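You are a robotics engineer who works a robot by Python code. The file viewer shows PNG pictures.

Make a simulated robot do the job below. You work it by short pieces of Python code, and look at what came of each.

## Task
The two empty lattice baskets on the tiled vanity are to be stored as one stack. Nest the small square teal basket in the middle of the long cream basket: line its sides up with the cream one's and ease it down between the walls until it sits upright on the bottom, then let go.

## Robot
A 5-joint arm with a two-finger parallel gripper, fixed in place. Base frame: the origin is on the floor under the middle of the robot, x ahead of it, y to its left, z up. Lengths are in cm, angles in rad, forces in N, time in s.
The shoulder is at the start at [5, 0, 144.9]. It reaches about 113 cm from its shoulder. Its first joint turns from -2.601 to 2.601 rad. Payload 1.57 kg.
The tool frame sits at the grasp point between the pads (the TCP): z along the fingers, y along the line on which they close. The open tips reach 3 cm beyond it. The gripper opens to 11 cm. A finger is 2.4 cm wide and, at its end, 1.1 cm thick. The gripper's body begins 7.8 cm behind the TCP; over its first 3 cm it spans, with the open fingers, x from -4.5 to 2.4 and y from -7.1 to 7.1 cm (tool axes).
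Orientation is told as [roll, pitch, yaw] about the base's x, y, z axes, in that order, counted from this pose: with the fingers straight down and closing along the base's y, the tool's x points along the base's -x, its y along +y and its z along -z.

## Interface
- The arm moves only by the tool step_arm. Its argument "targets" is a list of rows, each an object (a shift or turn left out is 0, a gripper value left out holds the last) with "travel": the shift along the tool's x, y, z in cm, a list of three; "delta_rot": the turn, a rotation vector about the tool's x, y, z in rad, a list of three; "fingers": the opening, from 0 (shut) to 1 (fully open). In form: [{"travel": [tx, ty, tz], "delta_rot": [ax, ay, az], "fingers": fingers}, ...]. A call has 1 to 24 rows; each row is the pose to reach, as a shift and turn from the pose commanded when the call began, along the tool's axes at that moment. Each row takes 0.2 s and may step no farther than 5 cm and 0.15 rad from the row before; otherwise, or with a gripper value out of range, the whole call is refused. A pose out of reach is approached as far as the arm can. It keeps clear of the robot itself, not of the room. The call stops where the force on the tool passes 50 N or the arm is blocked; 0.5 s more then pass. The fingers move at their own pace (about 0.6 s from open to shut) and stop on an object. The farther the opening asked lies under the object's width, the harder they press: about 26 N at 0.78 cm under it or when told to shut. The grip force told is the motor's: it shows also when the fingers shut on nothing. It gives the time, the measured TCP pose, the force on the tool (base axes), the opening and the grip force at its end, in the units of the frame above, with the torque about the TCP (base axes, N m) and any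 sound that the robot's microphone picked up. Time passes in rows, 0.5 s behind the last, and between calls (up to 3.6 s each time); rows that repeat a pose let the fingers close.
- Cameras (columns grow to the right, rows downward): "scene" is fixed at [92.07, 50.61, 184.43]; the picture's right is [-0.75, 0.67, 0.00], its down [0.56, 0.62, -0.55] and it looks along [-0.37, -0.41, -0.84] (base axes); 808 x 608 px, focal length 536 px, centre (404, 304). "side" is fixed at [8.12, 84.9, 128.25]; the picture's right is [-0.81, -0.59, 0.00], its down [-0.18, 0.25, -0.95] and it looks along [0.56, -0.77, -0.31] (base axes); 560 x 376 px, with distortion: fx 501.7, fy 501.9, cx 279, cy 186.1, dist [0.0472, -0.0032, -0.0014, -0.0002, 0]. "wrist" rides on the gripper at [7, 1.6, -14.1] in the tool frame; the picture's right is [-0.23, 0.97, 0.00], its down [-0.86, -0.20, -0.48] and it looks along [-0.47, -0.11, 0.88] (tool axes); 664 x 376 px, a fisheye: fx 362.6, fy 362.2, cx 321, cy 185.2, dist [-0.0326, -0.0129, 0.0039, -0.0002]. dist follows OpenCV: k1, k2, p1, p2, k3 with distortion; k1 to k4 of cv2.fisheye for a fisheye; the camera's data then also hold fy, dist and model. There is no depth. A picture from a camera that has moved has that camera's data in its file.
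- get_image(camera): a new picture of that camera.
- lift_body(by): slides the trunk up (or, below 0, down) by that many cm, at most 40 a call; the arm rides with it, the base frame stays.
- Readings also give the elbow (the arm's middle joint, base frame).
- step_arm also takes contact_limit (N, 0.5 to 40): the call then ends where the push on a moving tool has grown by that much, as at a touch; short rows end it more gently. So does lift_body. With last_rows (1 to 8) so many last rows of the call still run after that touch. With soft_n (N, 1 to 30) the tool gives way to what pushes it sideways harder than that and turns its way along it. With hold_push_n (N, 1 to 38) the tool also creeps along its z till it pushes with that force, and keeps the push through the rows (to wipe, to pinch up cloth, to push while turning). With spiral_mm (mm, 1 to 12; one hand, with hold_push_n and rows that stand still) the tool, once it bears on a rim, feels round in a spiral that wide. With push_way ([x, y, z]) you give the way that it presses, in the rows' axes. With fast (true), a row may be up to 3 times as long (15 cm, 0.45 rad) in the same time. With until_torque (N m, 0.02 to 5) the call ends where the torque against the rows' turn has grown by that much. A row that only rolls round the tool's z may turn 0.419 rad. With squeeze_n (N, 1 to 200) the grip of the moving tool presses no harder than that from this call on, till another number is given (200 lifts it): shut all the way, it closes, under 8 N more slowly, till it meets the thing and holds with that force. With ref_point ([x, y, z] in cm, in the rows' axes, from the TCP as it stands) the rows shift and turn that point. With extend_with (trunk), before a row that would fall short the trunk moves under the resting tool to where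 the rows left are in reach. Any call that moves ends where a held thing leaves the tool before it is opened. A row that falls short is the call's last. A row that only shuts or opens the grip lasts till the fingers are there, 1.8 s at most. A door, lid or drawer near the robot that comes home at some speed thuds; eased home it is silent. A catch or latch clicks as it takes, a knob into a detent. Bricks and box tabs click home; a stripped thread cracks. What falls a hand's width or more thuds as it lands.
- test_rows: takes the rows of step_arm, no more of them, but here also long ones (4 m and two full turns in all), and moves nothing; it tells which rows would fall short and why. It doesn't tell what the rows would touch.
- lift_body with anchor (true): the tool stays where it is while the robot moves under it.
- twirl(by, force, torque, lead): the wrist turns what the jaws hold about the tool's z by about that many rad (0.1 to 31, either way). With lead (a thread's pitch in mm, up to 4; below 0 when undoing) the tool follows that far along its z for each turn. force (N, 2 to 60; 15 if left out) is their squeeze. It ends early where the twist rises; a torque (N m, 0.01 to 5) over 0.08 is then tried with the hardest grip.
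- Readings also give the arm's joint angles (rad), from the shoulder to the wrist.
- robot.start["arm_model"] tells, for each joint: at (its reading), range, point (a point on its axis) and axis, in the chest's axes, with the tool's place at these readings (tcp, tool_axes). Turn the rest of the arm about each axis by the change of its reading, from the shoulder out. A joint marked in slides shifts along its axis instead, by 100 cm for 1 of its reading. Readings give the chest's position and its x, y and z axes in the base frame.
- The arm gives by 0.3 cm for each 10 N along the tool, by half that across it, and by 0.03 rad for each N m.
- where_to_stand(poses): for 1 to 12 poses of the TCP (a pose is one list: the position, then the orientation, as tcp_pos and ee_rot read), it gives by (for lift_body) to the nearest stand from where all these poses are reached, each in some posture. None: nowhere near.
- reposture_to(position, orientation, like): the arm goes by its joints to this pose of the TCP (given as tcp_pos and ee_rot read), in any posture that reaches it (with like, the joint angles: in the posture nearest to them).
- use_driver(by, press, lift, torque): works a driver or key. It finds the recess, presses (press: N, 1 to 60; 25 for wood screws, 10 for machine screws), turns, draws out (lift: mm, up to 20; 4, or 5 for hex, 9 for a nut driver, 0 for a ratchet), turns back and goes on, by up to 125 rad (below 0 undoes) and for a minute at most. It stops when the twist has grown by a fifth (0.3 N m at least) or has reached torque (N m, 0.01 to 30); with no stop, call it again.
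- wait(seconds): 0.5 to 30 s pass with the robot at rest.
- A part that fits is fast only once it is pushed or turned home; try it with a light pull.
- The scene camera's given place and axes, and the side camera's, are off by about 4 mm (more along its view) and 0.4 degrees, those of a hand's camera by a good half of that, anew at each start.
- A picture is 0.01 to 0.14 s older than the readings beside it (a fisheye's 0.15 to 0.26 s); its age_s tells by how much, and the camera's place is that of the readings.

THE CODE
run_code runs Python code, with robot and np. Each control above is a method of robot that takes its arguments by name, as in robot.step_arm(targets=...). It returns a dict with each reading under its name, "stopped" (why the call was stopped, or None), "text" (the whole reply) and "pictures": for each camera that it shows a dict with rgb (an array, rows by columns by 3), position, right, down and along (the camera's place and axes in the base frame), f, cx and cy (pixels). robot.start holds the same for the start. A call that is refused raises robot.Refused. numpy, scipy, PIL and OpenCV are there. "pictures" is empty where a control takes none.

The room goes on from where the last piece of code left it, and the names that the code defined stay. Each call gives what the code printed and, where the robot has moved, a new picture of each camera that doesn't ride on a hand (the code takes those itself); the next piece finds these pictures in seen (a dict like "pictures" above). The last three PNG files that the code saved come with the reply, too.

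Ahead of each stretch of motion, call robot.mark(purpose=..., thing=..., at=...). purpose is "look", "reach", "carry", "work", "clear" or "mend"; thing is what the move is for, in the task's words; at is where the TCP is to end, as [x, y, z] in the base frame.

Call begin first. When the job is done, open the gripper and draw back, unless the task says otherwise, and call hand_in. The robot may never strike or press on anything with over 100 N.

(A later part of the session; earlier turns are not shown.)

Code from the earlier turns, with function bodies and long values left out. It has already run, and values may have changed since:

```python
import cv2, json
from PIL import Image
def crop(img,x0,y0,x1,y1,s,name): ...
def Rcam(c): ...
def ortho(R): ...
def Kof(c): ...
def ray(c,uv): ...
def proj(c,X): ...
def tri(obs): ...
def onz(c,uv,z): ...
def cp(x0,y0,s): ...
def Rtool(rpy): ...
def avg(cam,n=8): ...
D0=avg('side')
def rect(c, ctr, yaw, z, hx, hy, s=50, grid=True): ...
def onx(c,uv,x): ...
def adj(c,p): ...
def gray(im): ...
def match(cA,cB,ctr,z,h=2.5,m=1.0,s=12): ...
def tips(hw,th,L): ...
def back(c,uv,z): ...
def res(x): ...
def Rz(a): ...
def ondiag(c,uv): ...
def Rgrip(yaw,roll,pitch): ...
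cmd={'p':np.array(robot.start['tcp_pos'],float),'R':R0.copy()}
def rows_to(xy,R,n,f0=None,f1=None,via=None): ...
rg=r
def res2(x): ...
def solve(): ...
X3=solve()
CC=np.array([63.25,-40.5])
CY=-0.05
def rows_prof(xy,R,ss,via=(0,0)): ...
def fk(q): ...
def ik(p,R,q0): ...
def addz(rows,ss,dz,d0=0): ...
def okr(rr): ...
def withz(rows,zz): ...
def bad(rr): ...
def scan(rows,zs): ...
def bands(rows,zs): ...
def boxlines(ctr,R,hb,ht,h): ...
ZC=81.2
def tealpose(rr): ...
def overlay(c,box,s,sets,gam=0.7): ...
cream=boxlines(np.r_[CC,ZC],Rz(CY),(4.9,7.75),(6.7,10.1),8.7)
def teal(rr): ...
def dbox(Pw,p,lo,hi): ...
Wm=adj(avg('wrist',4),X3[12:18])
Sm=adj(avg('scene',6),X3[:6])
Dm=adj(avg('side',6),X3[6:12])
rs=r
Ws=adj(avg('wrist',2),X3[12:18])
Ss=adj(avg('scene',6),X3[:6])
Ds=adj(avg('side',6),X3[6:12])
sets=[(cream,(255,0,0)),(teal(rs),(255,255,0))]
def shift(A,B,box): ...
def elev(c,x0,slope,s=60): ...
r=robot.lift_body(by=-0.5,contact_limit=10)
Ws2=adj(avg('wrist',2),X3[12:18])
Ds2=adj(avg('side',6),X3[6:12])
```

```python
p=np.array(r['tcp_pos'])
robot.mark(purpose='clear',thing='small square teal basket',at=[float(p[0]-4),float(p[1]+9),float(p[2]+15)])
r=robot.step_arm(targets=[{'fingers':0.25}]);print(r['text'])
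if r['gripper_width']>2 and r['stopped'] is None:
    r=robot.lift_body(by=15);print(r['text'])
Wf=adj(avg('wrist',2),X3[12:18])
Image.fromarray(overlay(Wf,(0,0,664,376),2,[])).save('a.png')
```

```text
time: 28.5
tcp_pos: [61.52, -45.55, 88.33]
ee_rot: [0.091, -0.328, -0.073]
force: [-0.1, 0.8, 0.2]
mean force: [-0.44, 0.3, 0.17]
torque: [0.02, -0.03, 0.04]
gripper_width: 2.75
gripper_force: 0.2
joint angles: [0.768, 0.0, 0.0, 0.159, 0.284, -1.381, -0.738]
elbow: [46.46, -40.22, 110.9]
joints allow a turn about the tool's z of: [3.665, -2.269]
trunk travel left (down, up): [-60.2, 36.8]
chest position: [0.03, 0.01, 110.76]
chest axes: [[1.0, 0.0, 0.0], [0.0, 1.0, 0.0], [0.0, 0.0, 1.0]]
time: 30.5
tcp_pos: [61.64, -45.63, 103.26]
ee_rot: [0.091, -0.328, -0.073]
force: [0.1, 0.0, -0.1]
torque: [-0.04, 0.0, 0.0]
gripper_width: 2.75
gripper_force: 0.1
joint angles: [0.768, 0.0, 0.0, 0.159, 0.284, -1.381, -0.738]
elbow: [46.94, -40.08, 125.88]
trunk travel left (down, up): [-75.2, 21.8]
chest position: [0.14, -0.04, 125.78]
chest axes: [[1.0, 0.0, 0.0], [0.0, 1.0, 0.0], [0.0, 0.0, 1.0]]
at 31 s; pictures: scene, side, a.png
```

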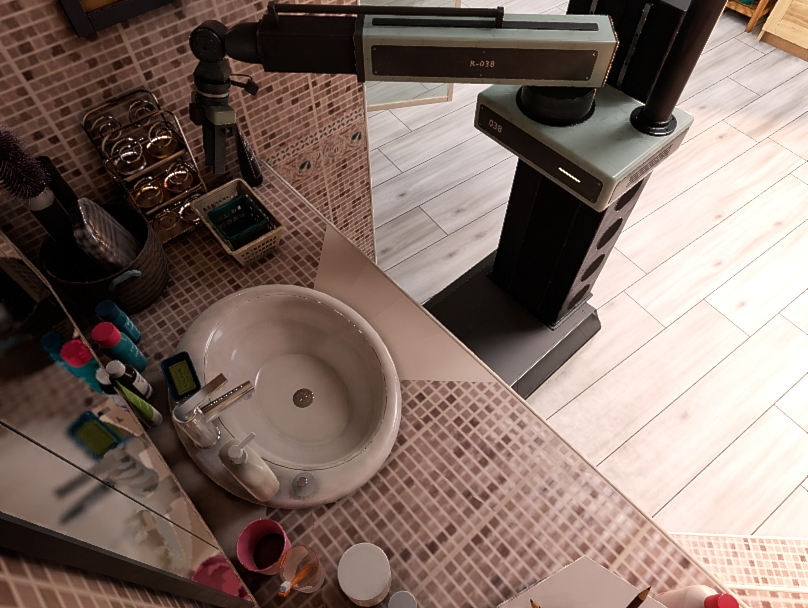

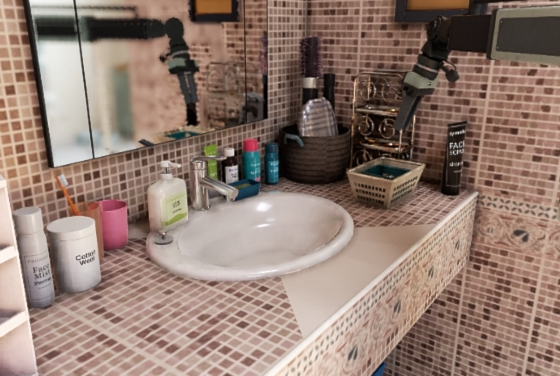

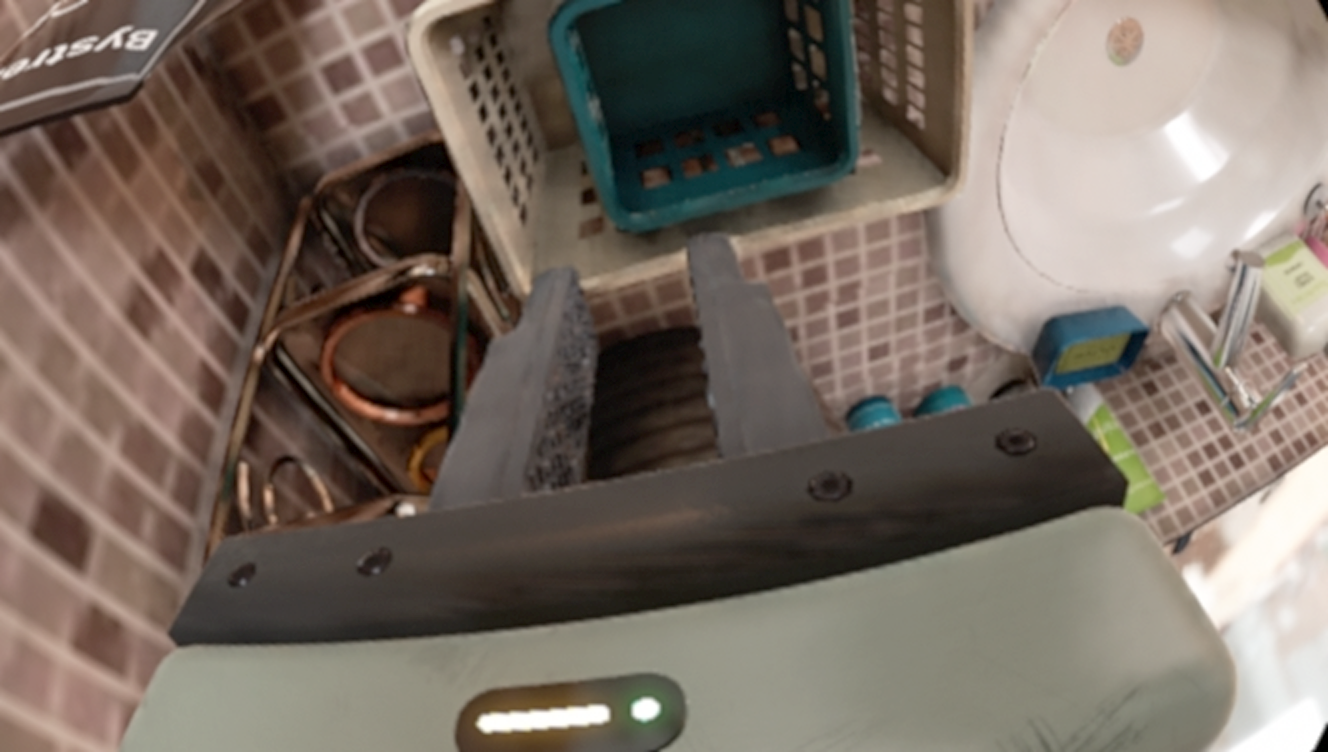

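```python
cmd['p']=np.array(r['tcp_pos'],float);cmd['R']=Rtool(r['ee_rot'])
n=8;u=np.arange(1,n+1)/n;ss=u*u*(3-2*u)
rows,pe=rows_prof(cmd['p'][:2]+[-7,8],cmd['R'],ss)
for row,s in zip(rows,ss): row['fingers']=float(0.25+0.75*s)
robot.mark(purpose='clear',thing='small square teal basket',at=pe.tolist())
r=robot.step_arm(targets=rows);print(r['text'])
Wz=adj(avg('wrist',4),X3[12:18]);Sz=adj(avg('scene',6),X3[:6]);Dz=adj(avg('side',6),X3[6:12])
Image.fromarray(np.vstack([np.hstack([rect(Sz,CC,CY,z,9,12,36) for z in (90.1,89.1)]),np.hstack([rect(Wz,CC,CY,z,9,12,36) for z in (90.1,89.1)])])).save('a.png')
Image.fromarray(overlay(Wz,(0,0,664,376),2.5,[])).save('b.png')
Image.fromarray(np.hstack([overlay(D0,(270,20,490,220),4,[]),overlay(Dz,(270,20,490,220),4,[])])).save('c.png')
for nm,bx in [('tube',(444,118,470,140)),('rack',(352,68,385,110)),('jar',(45,214,100,250)),('organizer',(3,175,14,260))]: print(nm,shift(D0,Dz,bx))
```

```text
time: 32.7
tcp_pos: [54.69, -37.64, 103.33]
ee_rot: [0.085, -0.333, -0.076]
force: [-0.5, -0.4, -0.8]
torque: [0.01, 0.01, 0.01]
gripper_width: 10.99
gripper_force: 0.0
joint angles: [0.75, 0.0, 0.0, 0.052, 0.278, -1.37, -0.717]
elbow: [39.61, -32.04, 125.97]
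joints allow a turn about the tool's z of: [3.665, -2.269]
trunk travel left (down, up): [-75.2, 21.8]
chest position: [-0.06, -0.01, 125.86]
chest axes: [[1.0, 0.0, 0.0], [0.0, 1.0, 0.0], [0.0, 0.0, 1.0]]
tube (np.float64(0.0), np.float64(0.0), 1.0)
rack (np.float64(0.0), np.float64(0.0), 0.99)
jar (np.float64(0.0), np.float64(0.0), 1.0)
organizer (np.float64(0.0), np.float64(0.0), 1.0)
at 33 s; pictures: scene, side, a.png, b.png, c.png
```

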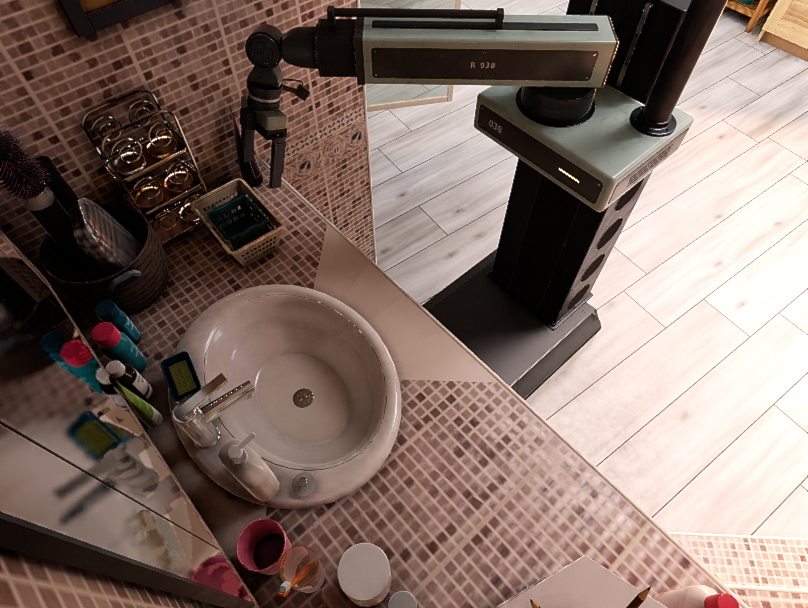

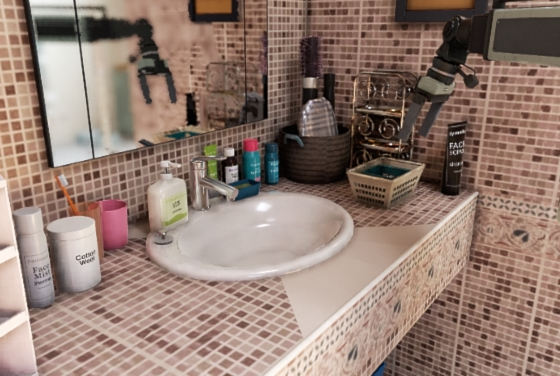

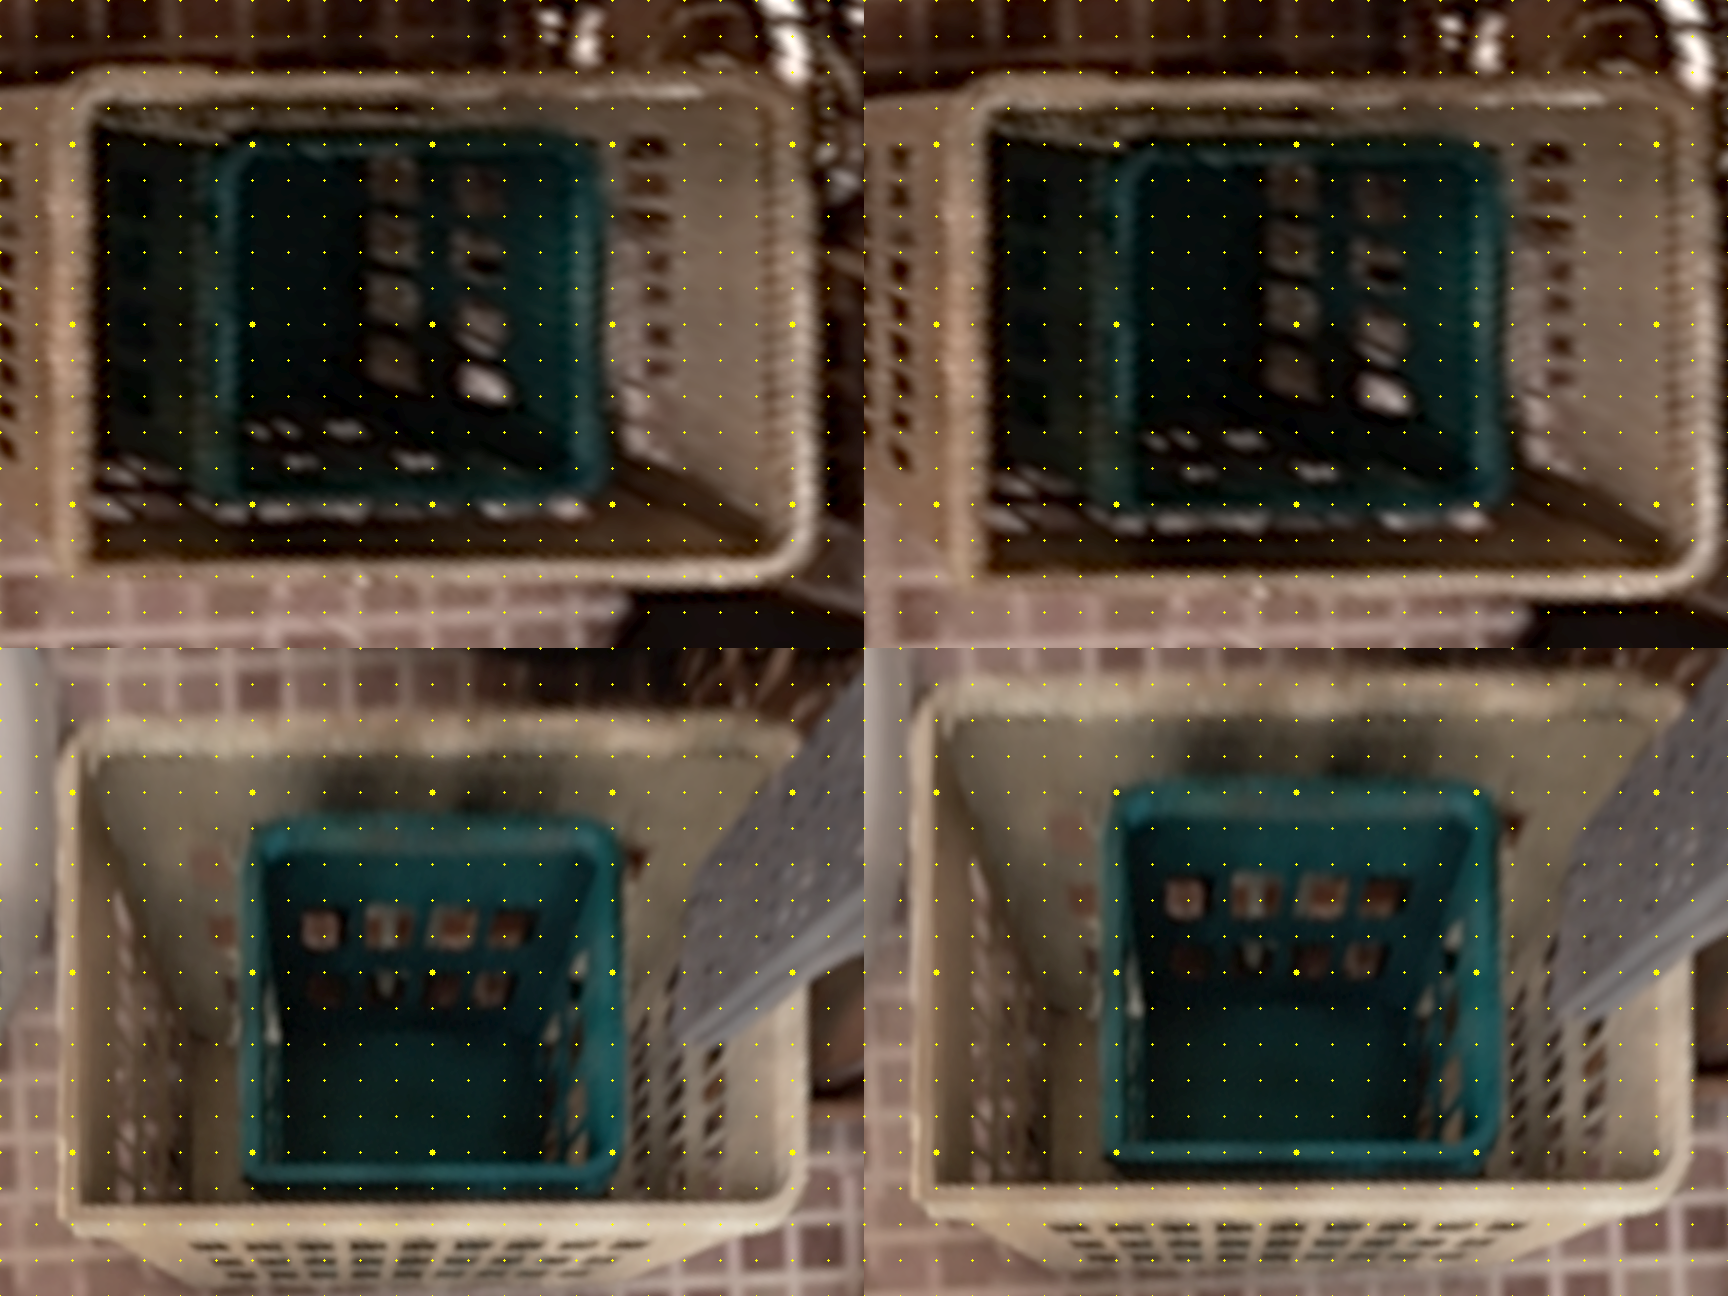

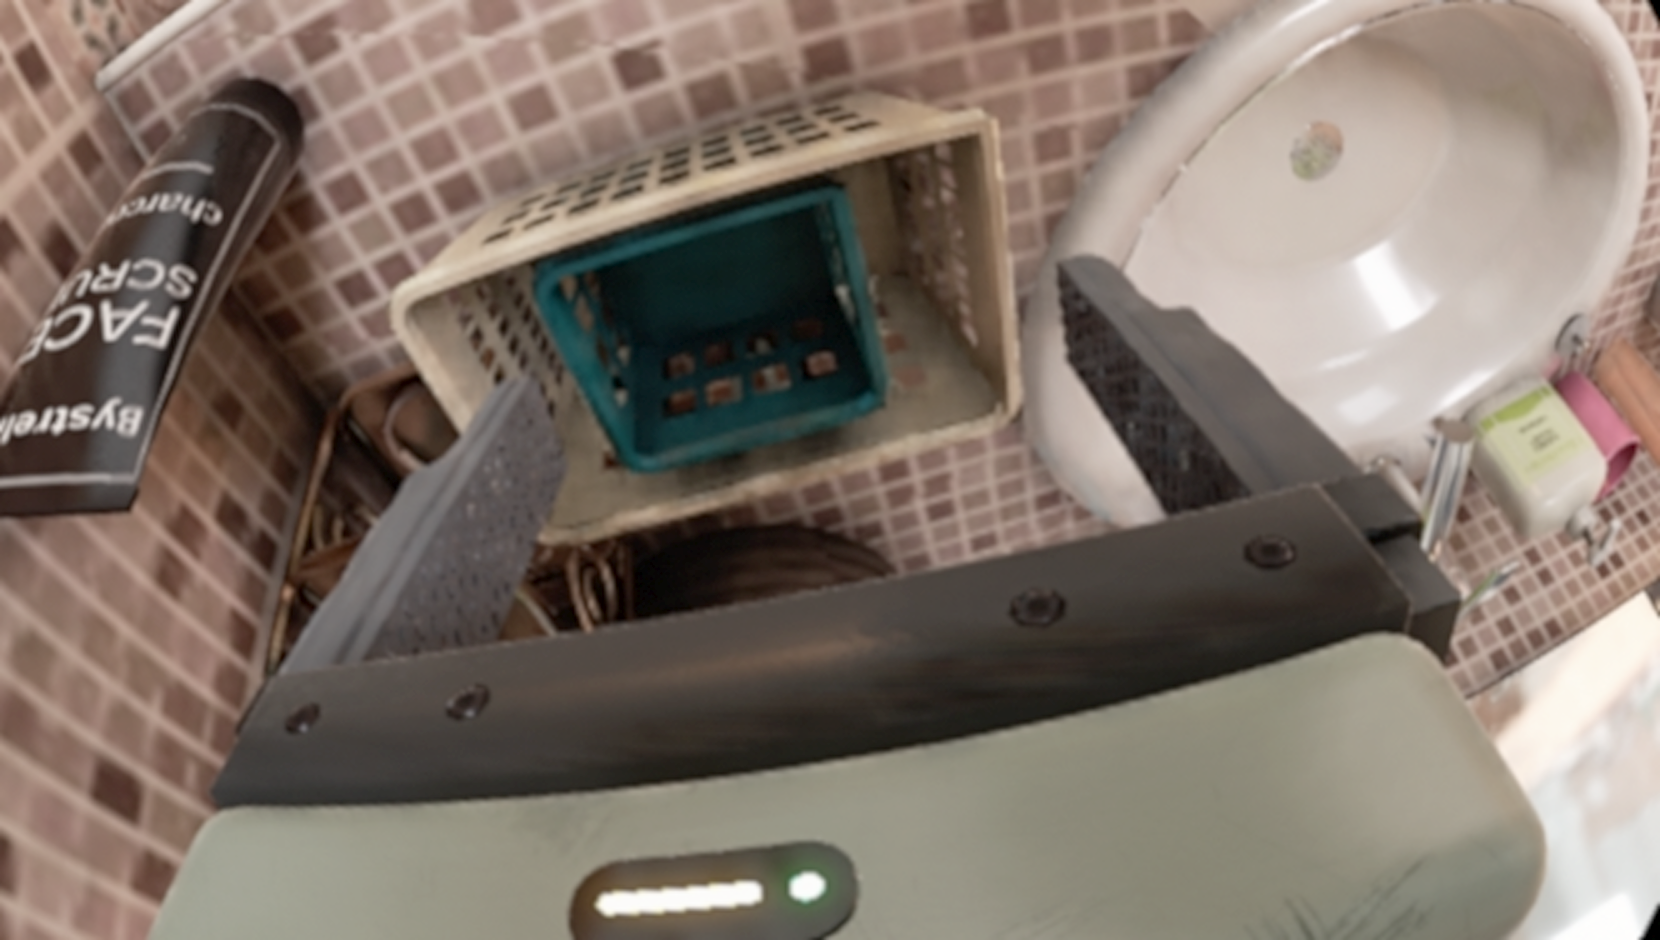

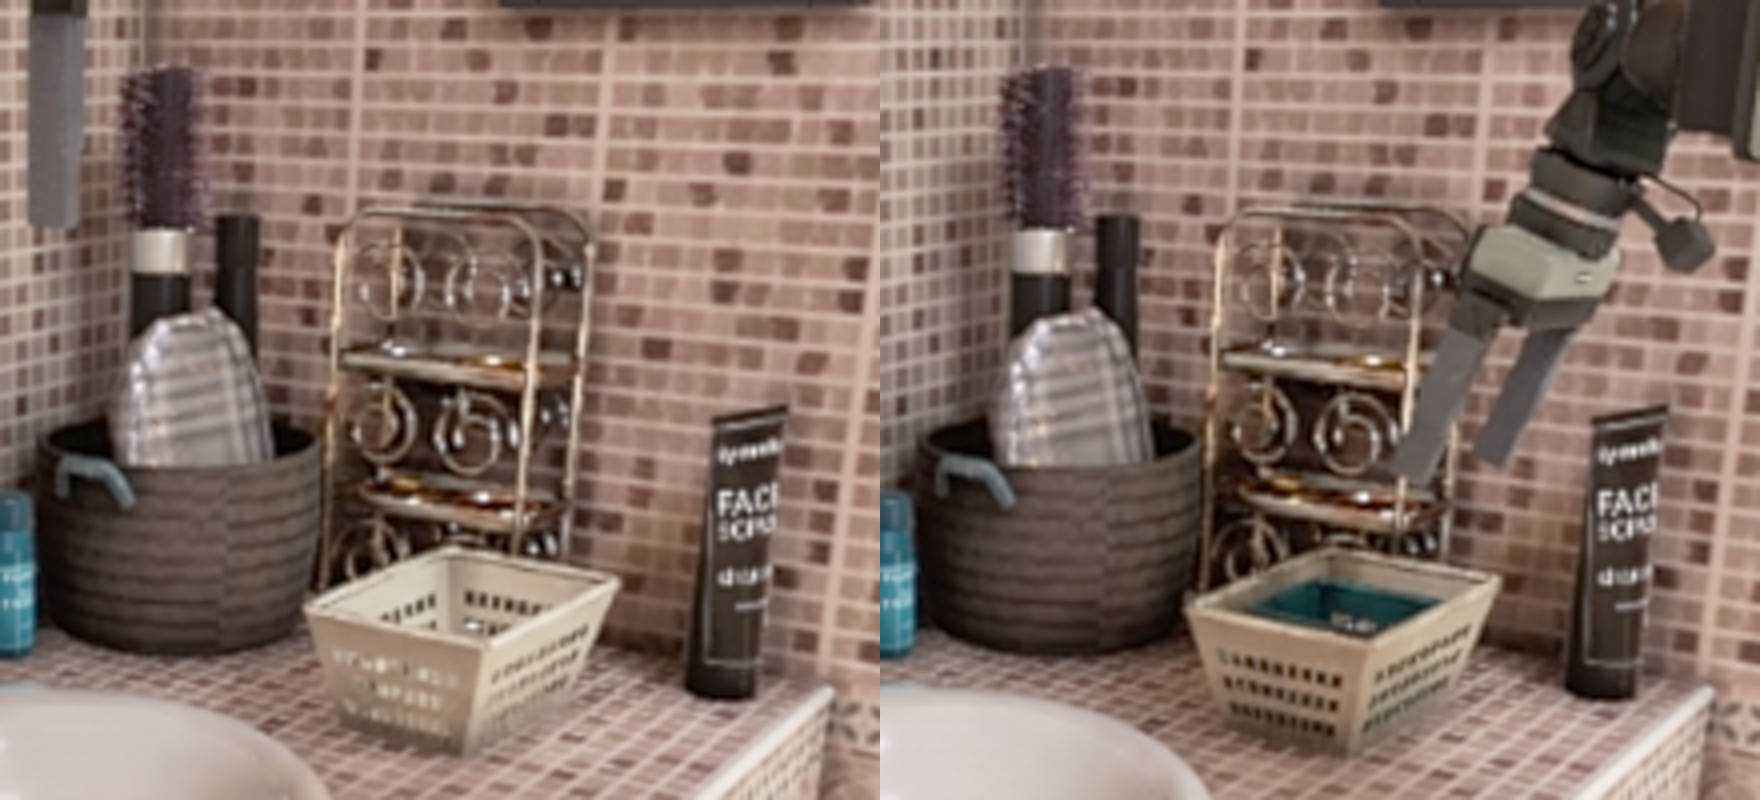

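Request:
hand_in()

```text
Handed in.
```

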